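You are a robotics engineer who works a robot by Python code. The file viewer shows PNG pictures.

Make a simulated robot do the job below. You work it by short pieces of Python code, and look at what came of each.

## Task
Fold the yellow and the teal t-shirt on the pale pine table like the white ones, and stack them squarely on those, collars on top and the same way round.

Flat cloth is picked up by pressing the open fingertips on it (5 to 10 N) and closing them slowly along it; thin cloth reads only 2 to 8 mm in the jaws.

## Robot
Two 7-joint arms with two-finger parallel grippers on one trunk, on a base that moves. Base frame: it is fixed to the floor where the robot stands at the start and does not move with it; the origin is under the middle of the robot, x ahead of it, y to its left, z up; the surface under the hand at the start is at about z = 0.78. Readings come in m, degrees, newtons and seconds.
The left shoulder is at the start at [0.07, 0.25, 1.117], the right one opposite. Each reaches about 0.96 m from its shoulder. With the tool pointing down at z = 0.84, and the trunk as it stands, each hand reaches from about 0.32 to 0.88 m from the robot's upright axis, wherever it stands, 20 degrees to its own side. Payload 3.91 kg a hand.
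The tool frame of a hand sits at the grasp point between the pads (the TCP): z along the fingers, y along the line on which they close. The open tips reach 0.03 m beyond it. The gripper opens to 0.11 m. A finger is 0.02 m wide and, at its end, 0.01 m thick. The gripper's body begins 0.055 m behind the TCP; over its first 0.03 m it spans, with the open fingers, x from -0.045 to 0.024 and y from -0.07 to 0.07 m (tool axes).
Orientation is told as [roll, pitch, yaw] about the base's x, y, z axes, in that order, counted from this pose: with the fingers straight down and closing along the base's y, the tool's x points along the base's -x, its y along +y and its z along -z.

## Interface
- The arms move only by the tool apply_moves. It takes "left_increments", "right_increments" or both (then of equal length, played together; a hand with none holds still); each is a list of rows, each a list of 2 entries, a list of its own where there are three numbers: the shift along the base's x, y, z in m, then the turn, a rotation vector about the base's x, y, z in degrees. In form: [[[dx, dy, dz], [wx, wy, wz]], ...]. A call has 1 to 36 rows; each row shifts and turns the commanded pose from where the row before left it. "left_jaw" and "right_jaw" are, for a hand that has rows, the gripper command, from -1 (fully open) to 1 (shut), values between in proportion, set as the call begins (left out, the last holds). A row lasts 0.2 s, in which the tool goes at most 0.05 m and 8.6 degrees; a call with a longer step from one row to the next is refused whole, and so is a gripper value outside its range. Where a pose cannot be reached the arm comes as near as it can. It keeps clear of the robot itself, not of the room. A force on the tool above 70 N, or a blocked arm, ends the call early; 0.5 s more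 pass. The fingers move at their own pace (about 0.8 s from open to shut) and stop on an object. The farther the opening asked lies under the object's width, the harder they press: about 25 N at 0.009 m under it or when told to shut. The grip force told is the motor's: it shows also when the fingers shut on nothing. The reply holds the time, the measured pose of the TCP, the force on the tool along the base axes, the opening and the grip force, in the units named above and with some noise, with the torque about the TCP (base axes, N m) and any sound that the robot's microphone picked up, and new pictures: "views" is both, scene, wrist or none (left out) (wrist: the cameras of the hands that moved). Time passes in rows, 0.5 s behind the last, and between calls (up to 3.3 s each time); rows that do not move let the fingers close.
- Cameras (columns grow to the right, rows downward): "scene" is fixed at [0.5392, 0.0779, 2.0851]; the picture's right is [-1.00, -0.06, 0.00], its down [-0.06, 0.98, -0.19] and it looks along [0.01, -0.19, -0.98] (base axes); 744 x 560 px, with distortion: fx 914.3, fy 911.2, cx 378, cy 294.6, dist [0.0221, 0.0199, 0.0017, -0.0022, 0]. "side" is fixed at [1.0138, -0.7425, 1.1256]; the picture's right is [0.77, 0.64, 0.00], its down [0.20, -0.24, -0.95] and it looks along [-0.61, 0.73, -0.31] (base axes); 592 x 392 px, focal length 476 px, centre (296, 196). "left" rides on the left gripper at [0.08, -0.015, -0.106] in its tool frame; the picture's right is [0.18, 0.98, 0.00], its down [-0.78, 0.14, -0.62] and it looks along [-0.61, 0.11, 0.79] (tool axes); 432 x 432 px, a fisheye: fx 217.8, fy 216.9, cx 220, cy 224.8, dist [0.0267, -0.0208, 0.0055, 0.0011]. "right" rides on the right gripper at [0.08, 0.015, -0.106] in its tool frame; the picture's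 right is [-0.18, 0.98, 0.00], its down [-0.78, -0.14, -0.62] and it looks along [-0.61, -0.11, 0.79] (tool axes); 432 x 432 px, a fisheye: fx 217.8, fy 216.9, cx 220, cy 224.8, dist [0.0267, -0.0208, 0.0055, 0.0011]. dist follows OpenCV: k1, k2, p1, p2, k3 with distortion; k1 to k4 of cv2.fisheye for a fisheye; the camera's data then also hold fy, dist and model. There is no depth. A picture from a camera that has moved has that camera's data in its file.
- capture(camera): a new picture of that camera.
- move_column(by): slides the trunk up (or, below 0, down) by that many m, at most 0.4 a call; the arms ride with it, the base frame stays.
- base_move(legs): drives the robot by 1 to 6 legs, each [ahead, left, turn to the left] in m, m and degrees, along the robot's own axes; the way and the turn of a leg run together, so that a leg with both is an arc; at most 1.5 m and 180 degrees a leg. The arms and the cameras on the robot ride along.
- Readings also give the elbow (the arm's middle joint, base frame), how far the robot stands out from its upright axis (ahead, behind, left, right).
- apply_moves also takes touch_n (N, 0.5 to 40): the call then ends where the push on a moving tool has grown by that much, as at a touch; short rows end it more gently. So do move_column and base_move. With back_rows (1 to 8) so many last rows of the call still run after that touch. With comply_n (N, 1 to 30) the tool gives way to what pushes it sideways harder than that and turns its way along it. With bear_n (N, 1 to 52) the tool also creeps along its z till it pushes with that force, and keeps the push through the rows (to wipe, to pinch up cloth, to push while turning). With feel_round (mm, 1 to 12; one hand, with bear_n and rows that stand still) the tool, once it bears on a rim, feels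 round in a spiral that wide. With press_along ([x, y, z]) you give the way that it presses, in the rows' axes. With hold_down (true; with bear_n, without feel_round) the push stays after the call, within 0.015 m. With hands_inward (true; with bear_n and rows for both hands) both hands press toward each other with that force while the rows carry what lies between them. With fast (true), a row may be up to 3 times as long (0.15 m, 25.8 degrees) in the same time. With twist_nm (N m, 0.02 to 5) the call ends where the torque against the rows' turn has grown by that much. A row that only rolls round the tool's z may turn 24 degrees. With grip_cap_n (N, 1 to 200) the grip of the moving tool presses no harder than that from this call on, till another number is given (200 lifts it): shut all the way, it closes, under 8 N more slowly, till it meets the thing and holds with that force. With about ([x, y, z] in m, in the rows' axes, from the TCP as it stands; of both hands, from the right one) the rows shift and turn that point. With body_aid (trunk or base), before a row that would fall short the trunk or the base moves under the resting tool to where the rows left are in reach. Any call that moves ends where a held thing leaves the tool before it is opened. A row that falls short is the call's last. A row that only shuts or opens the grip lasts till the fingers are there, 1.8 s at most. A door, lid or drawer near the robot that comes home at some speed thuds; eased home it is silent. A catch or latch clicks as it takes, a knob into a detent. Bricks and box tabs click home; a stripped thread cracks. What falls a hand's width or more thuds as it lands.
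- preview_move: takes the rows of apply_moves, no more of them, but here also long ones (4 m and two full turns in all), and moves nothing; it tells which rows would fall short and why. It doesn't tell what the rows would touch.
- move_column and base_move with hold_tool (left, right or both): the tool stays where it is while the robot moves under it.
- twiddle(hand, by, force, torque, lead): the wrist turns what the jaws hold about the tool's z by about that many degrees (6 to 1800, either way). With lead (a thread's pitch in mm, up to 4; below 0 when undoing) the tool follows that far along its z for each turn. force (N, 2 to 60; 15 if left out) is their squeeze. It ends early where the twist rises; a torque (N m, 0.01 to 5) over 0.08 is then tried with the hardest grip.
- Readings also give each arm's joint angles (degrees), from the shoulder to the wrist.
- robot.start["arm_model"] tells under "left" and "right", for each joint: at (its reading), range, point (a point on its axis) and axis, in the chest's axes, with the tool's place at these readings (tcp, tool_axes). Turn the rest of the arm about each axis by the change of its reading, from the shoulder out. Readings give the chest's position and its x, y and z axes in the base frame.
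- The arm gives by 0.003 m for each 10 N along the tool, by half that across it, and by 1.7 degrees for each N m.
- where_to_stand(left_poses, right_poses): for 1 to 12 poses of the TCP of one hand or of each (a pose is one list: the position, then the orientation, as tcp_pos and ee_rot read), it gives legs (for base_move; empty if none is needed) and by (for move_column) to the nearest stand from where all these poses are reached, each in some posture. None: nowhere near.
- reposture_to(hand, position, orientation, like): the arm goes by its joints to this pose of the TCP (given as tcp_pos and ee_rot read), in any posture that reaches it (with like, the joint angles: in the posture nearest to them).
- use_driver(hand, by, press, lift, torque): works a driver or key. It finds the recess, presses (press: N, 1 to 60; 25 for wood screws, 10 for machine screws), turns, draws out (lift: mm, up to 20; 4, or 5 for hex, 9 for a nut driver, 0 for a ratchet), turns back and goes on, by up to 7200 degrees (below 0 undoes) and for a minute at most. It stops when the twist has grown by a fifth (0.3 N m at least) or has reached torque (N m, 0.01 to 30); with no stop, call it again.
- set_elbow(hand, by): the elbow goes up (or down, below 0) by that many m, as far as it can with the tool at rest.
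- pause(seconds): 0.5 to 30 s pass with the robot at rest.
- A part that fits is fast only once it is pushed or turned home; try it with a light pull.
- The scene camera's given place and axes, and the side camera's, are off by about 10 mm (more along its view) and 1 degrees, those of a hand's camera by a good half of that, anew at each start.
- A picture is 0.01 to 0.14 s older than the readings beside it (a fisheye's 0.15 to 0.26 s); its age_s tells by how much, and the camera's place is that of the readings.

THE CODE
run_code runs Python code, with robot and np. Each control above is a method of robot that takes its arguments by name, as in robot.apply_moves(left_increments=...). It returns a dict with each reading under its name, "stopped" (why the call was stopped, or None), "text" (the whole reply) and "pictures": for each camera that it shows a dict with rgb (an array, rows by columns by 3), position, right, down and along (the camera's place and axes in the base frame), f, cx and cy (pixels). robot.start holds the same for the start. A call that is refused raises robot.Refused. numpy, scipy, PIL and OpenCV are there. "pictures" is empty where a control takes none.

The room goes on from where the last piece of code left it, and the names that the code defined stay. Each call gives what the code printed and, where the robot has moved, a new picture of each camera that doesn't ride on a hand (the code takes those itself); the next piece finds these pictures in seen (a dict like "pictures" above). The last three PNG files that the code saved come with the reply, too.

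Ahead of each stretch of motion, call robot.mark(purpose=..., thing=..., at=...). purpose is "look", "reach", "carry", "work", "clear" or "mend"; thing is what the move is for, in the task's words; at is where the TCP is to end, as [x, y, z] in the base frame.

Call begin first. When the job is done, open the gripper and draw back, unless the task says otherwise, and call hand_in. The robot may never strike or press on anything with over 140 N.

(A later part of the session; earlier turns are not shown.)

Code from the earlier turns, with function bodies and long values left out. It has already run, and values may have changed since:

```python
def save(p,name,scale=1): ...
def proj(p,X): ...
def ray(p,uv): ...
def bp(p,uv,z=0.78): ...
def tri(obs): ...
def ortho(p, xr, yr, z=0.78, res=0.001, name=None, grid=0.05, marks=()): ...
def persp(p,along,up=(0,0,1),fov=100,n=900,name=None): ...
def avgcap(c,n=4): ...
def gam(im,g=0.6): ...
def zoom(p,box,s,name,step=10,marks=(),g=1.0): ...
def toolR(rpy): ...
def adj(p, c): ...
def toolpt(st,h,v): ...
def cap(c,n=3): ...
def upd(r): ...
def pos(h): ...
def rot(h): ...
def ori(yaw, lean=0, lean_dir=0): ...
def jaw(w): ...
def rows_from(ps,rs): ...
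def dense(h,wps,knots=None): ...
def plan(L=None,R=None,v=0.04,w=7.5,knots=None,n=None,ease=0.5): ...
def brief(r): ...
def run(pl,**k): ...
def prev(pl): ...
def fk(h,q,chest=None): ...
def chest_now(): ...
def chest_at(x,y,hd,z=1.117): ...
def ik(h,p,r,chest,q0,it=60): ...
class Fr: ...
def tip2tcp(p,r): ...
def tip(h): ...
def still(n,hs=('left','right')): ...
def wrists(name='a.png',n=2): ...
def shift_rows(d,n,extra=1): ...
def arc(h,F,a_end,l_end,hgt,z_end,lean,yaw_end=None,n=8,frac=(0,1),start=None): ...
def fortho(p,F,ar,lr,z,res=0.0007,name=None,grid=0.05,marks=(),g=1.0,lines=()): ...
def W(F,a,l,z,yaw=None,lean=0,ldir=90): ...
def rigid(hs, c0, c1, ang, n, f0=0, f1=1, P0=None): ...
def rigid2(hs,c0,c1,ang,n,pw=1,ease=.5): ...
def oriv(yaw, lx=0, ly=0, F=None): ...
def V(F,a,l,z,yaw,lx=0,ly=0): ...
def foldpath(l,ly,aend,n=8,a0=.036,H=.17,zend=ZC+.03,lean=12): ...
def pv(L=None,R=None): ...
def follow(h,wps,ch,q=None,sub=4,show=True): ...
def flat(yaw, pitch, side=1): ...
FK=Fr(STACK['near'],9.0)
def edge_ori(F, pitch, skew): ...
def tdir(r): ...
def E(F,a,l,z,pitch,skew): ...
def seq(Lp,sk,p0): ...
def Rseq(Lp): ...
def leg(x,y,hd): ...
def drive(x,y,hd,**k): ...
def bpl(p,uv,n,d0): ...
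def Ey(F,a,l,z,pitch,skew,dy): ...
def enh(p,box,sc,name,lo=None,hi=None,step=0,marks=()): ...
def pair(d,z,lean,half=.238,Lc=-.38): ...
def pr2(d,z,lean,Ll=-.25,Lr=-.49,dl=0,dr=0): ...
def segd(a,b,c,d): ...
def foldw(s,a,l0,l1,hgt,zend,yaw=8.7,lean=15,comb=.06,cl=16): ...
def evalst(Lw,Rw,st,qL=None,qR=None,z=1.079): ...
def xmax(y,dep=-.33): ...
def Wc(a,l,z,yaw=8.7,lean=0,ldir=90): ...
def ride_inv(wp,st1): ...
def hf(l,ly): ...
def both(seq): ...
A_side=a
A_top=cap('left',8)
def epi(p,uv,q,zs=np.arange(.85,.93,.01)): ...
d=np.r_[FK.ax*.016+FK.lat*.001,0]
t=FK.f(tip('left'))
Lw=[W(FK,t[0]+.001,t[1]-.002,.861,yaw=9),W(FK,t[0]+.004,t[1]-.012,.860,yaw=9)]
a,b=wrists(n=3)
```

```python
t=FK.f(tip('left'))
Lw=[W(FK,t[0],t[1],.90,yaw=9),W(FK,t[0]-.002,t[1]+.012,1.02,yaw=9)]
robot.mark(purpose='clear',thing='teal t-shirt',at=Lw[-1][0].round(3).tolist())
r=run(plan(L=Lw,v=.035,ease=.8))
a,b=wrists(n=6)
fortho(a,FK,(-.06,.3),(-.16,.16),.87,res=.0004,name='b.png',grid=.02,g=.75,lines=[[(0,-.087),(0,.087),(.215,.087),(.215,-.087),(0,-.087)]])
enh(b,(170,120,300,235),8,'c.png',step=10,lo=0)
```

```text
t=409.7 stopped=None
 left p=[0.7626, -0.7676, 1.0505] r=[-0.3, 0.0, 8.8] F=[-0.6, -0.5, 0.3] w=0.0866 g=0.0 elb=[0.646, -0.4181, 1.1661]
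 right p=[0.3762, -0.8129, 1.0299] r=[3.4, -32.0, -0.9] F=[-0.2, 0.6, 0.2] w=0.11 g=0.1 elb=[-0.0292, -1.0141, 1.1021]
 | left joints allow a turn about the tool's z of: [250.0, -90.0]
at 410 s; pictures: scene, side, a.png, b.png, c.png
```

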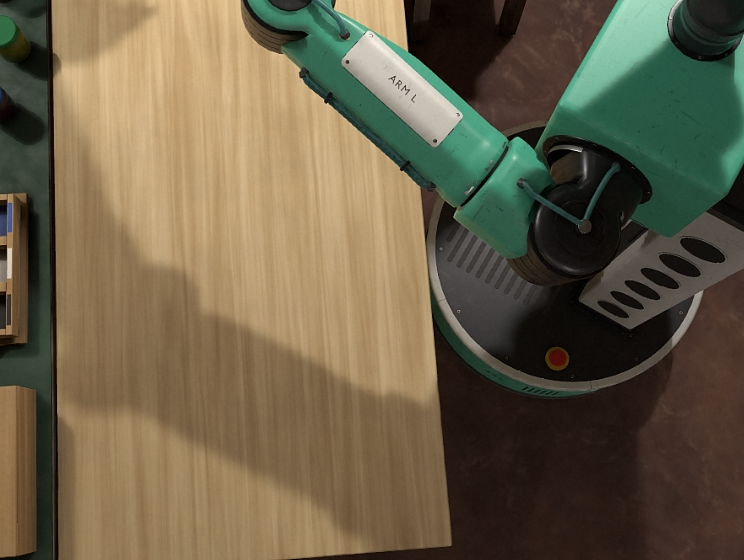

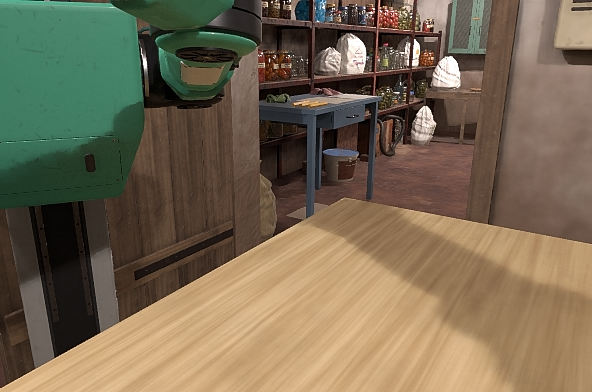

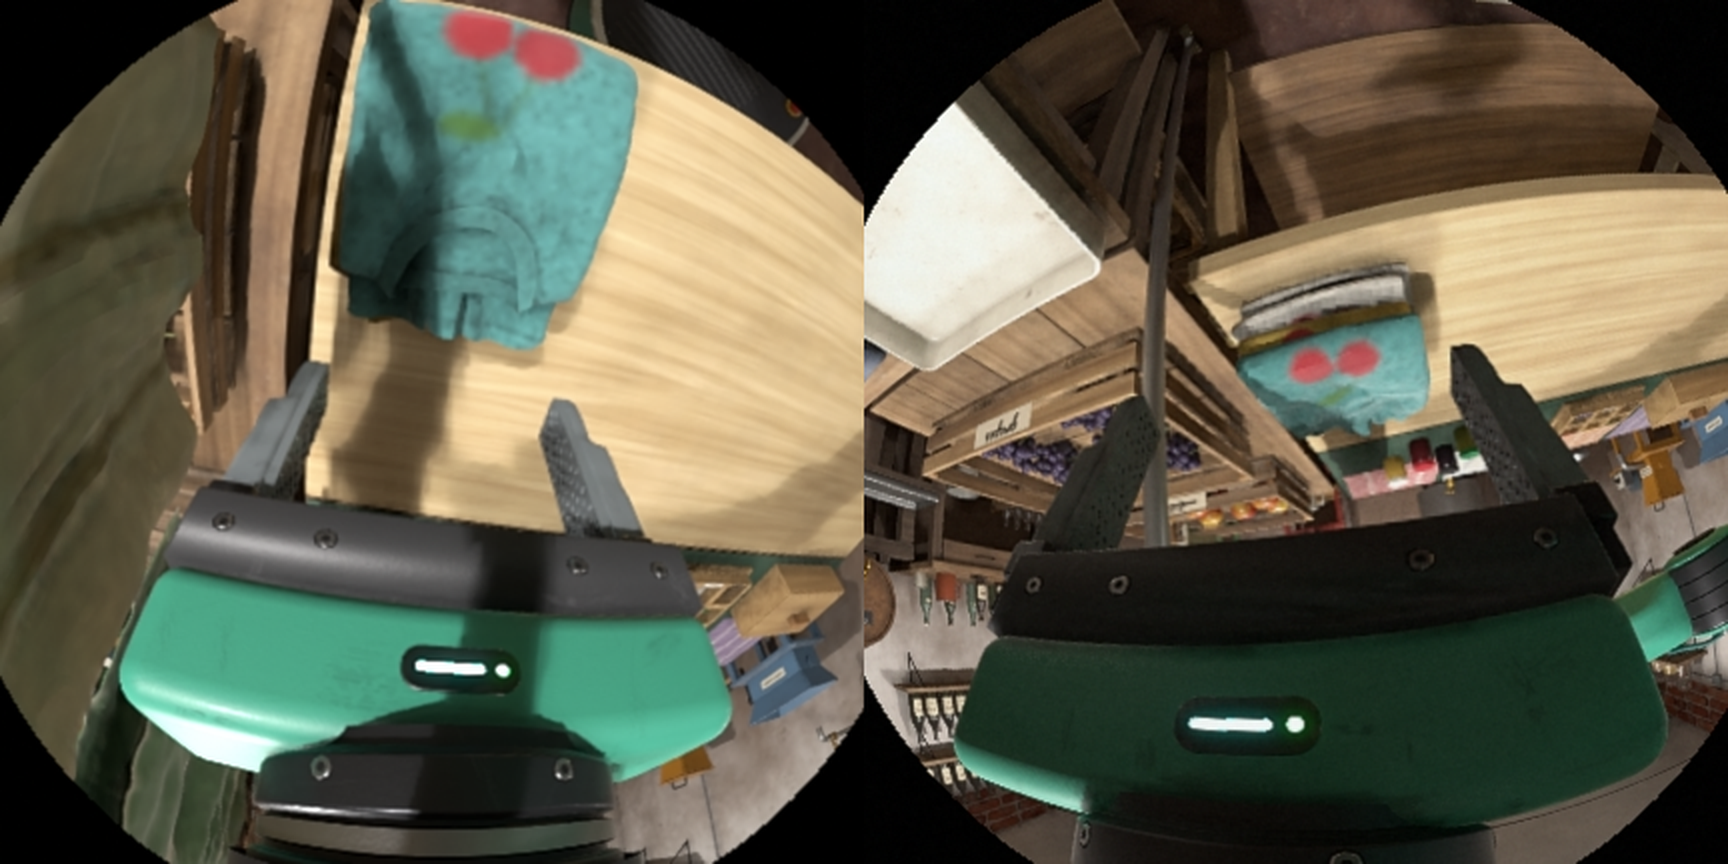

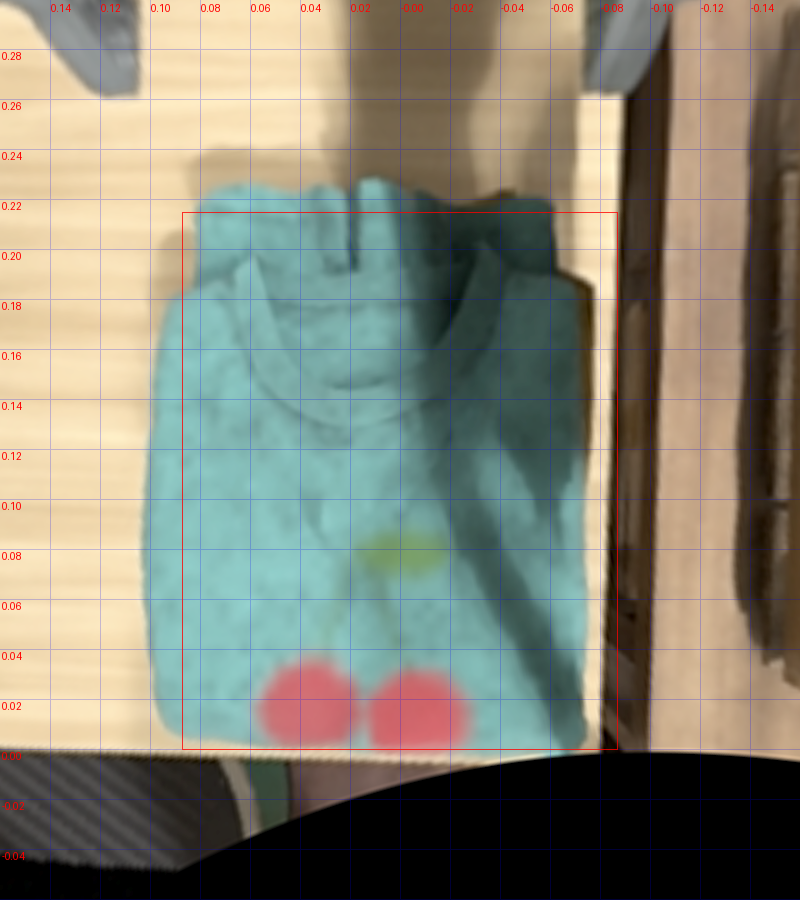

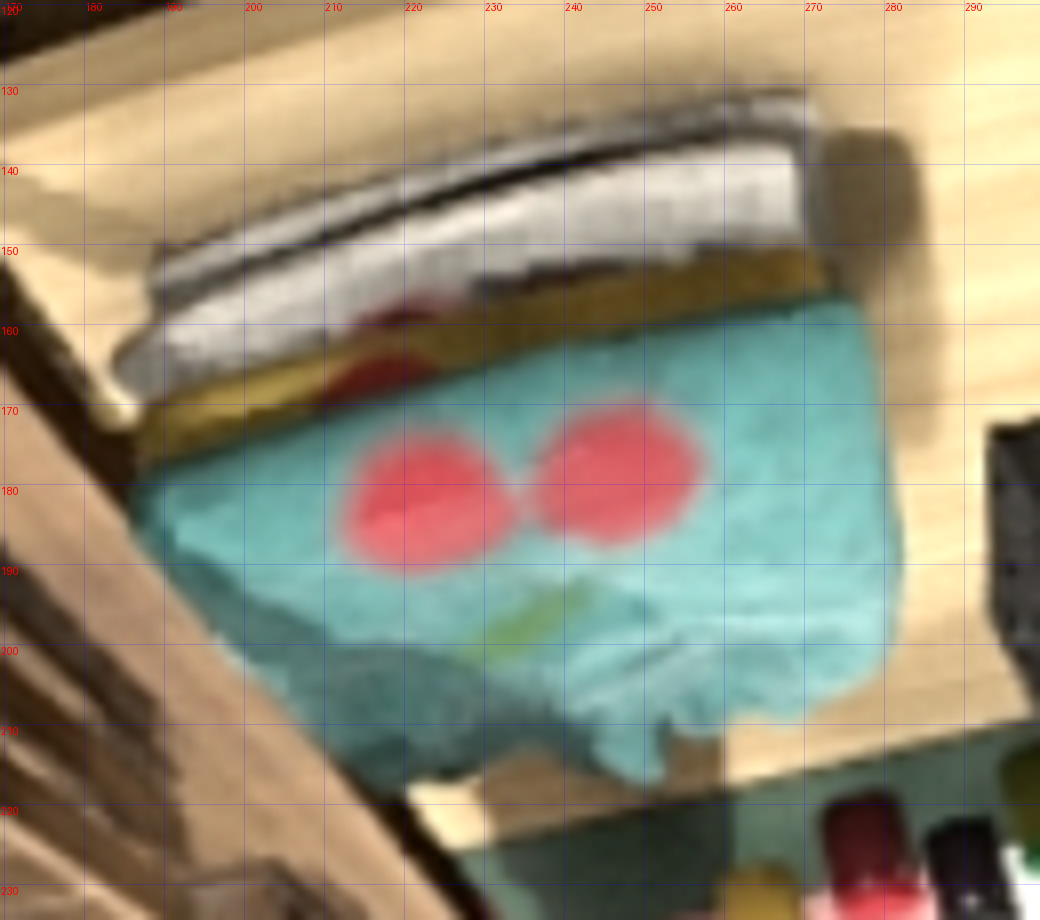

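```python
for nm,ua,ub in [('cherryL',(273.5,27.5),(246.5,178.5)),('cherryR',(239,17),(222.5,182)),('leaf',(235,63.5),(236,198))]:
    X,e=tri([(a,ua),(b,ub)]);print(nm,FK.f(X).round(3),X[2].round(3),np.round(e,1))
zoom(A_side,(170,0,340,200),6,'a.png',10,g=.65)
zoom(A_top,(120,35,320,125),6,'c.png',10,g=.65)
print('b: white near edge',[FK.f(bp(b,uv,.812)).round(3) for uv in [(268.5,139),(183.5,164)]],'yellow',[FK.f(bp(b,uv,.833)).round(3) for uv in [(272.5,153),(186.5,172)]],'teal',[FK.f(bp(b,uv,.856)).round(3) for uv in [(277,158),(186,181)]])
print('A_top white left edge',[FK.f(bp(A_top,uv,z)).round(3) for z in(.79,.81) for uv in [(170,50),(230,58),(280,70)]])
```

```text
cherryL [0.02  0.032] 0.877 [3.4 2.2]
cherryR [ 0.015 -0.011] 0.873 [3.5 2.3]
leaf [ 0.08  -0.003] 0.879 [2.3 1.3]
b: white near edge [array([0.006, 0.086]), array([ 0.007, -0.085])] yellow [array([0.023, 0.087]), array([ 0.008, -0.08 ])] teal [array([0.009, 0.09 ]), array([ 0.004, -0.08 ])]
A_top white left edge [array([0.029, 0.106]), array([0.12 , 0.105]), array([0.197, 0.105]), array([0.034, 0.104]), array([0.119, 0.103]), array([0.192, 0.103])]
at 410 s; pictures: a.png, c.png
```

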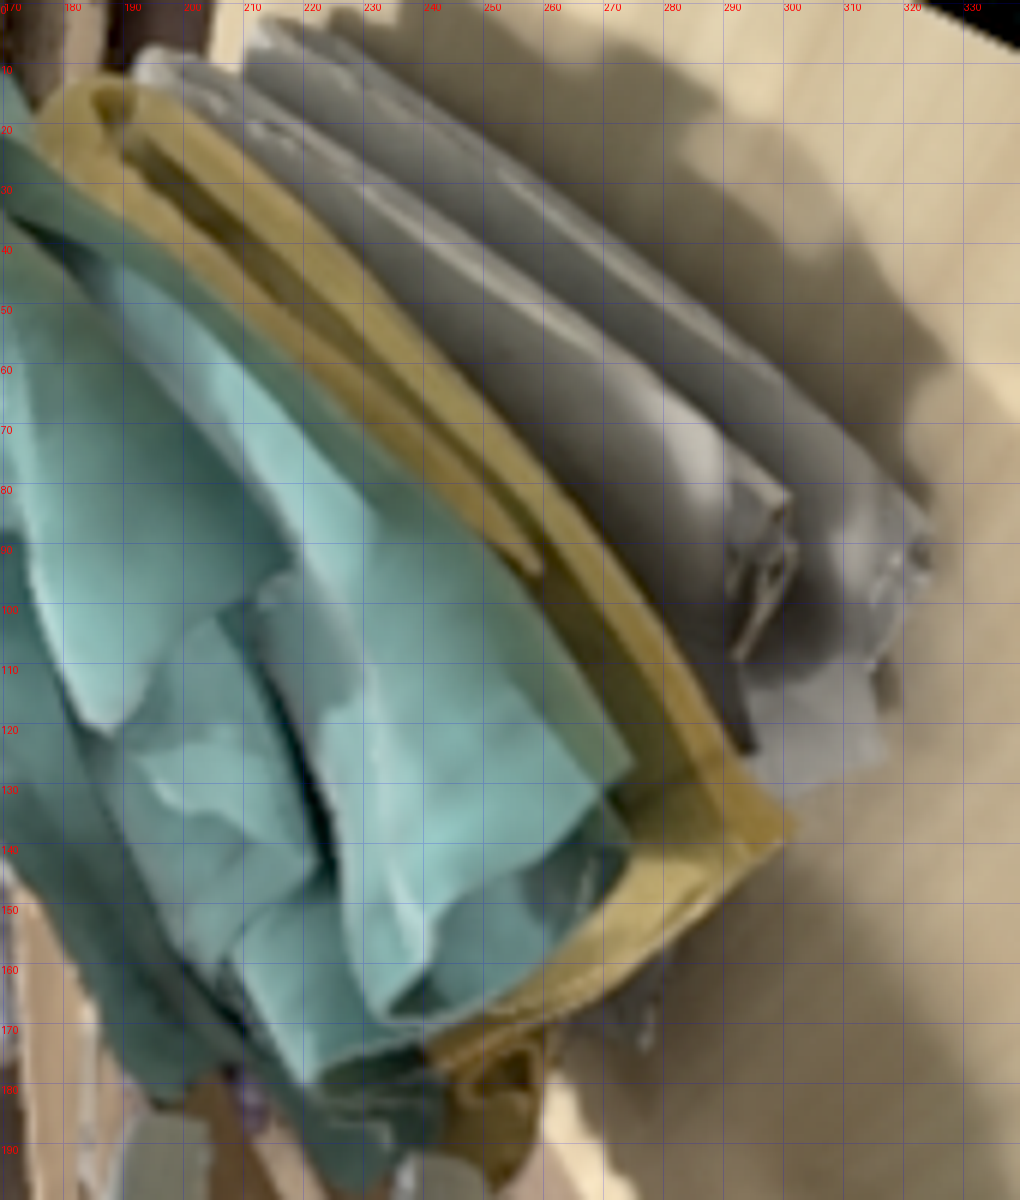

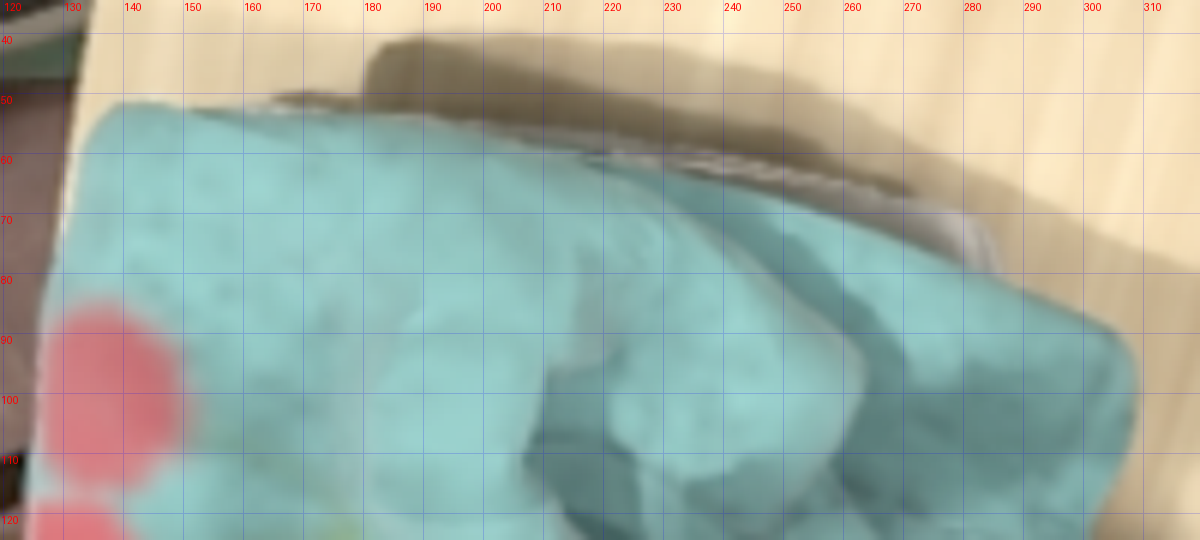

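```python
Lw=[(np.array([.70,-.64,1.07]),ori(3)),(np.array([.62,-.48,1.07]),ori(-10))]
pl=plan(L=Lw,v=.04,ease=.8);r=prev(pl)
if 'every row' in r['text']:
    robot.mark(purpose='clear',thing='stack of t-shirts',at=Lw[-1][0].round(3).tolist())
    r=run(pl,left_jaw=-1)
a,b=wrists(n=5)
zoom(a,(0,20,200,220),5,'c.png',0,g=.8)
```

```text
12 rows: every row is in reach
t=412.4 stopped=None
 left p=[0.6199, -0.4786, 1.0707] r=[0.1, -0.3, -9.7] F=[-0.5, -0.7, 0.8] w=0.11 g=0.0 elb=[0.713, -0.1298, 1.1739]
 right p=[0.3763, -0.8126, 1.0301] r=[3.4, -32.0, -1.0] F=[-0.1, 0.8, 0.5] w=0.11 g=0.1 elb=[-0.0299, -1.013, 1.1021]
 | left joints allow a turn about the tool's z of: [270.0, -80.0]
at 412 s; pictures: scene, side, a.png, c.png
```

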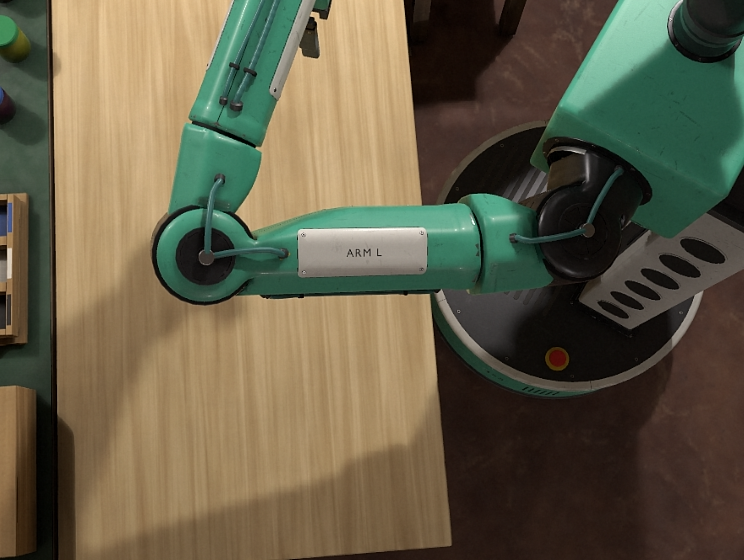

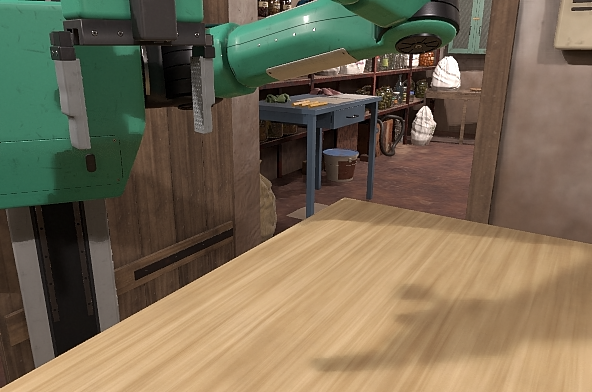

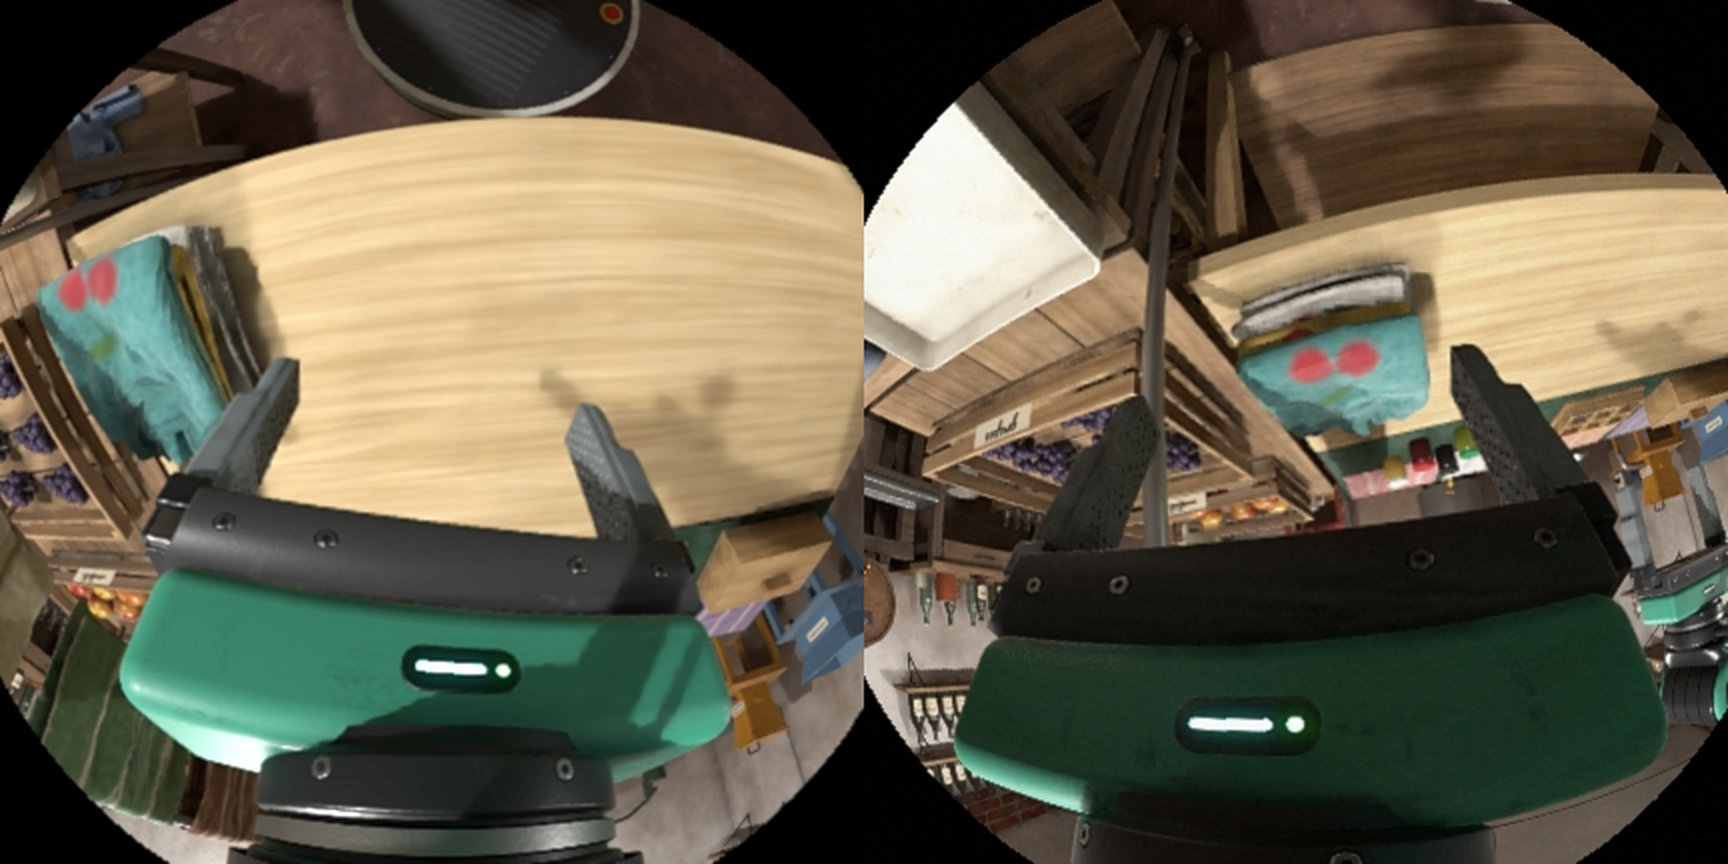

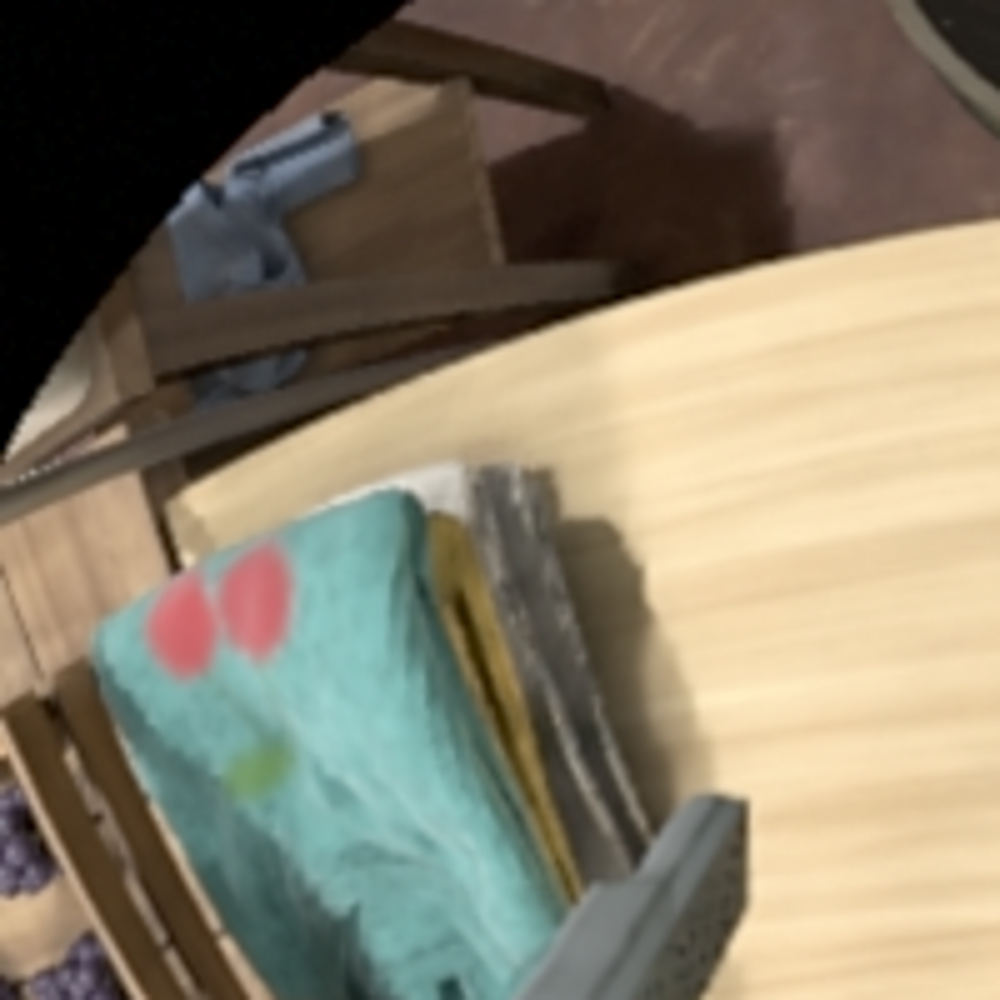

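Request:
hand_in()

```text
Handed in.
```

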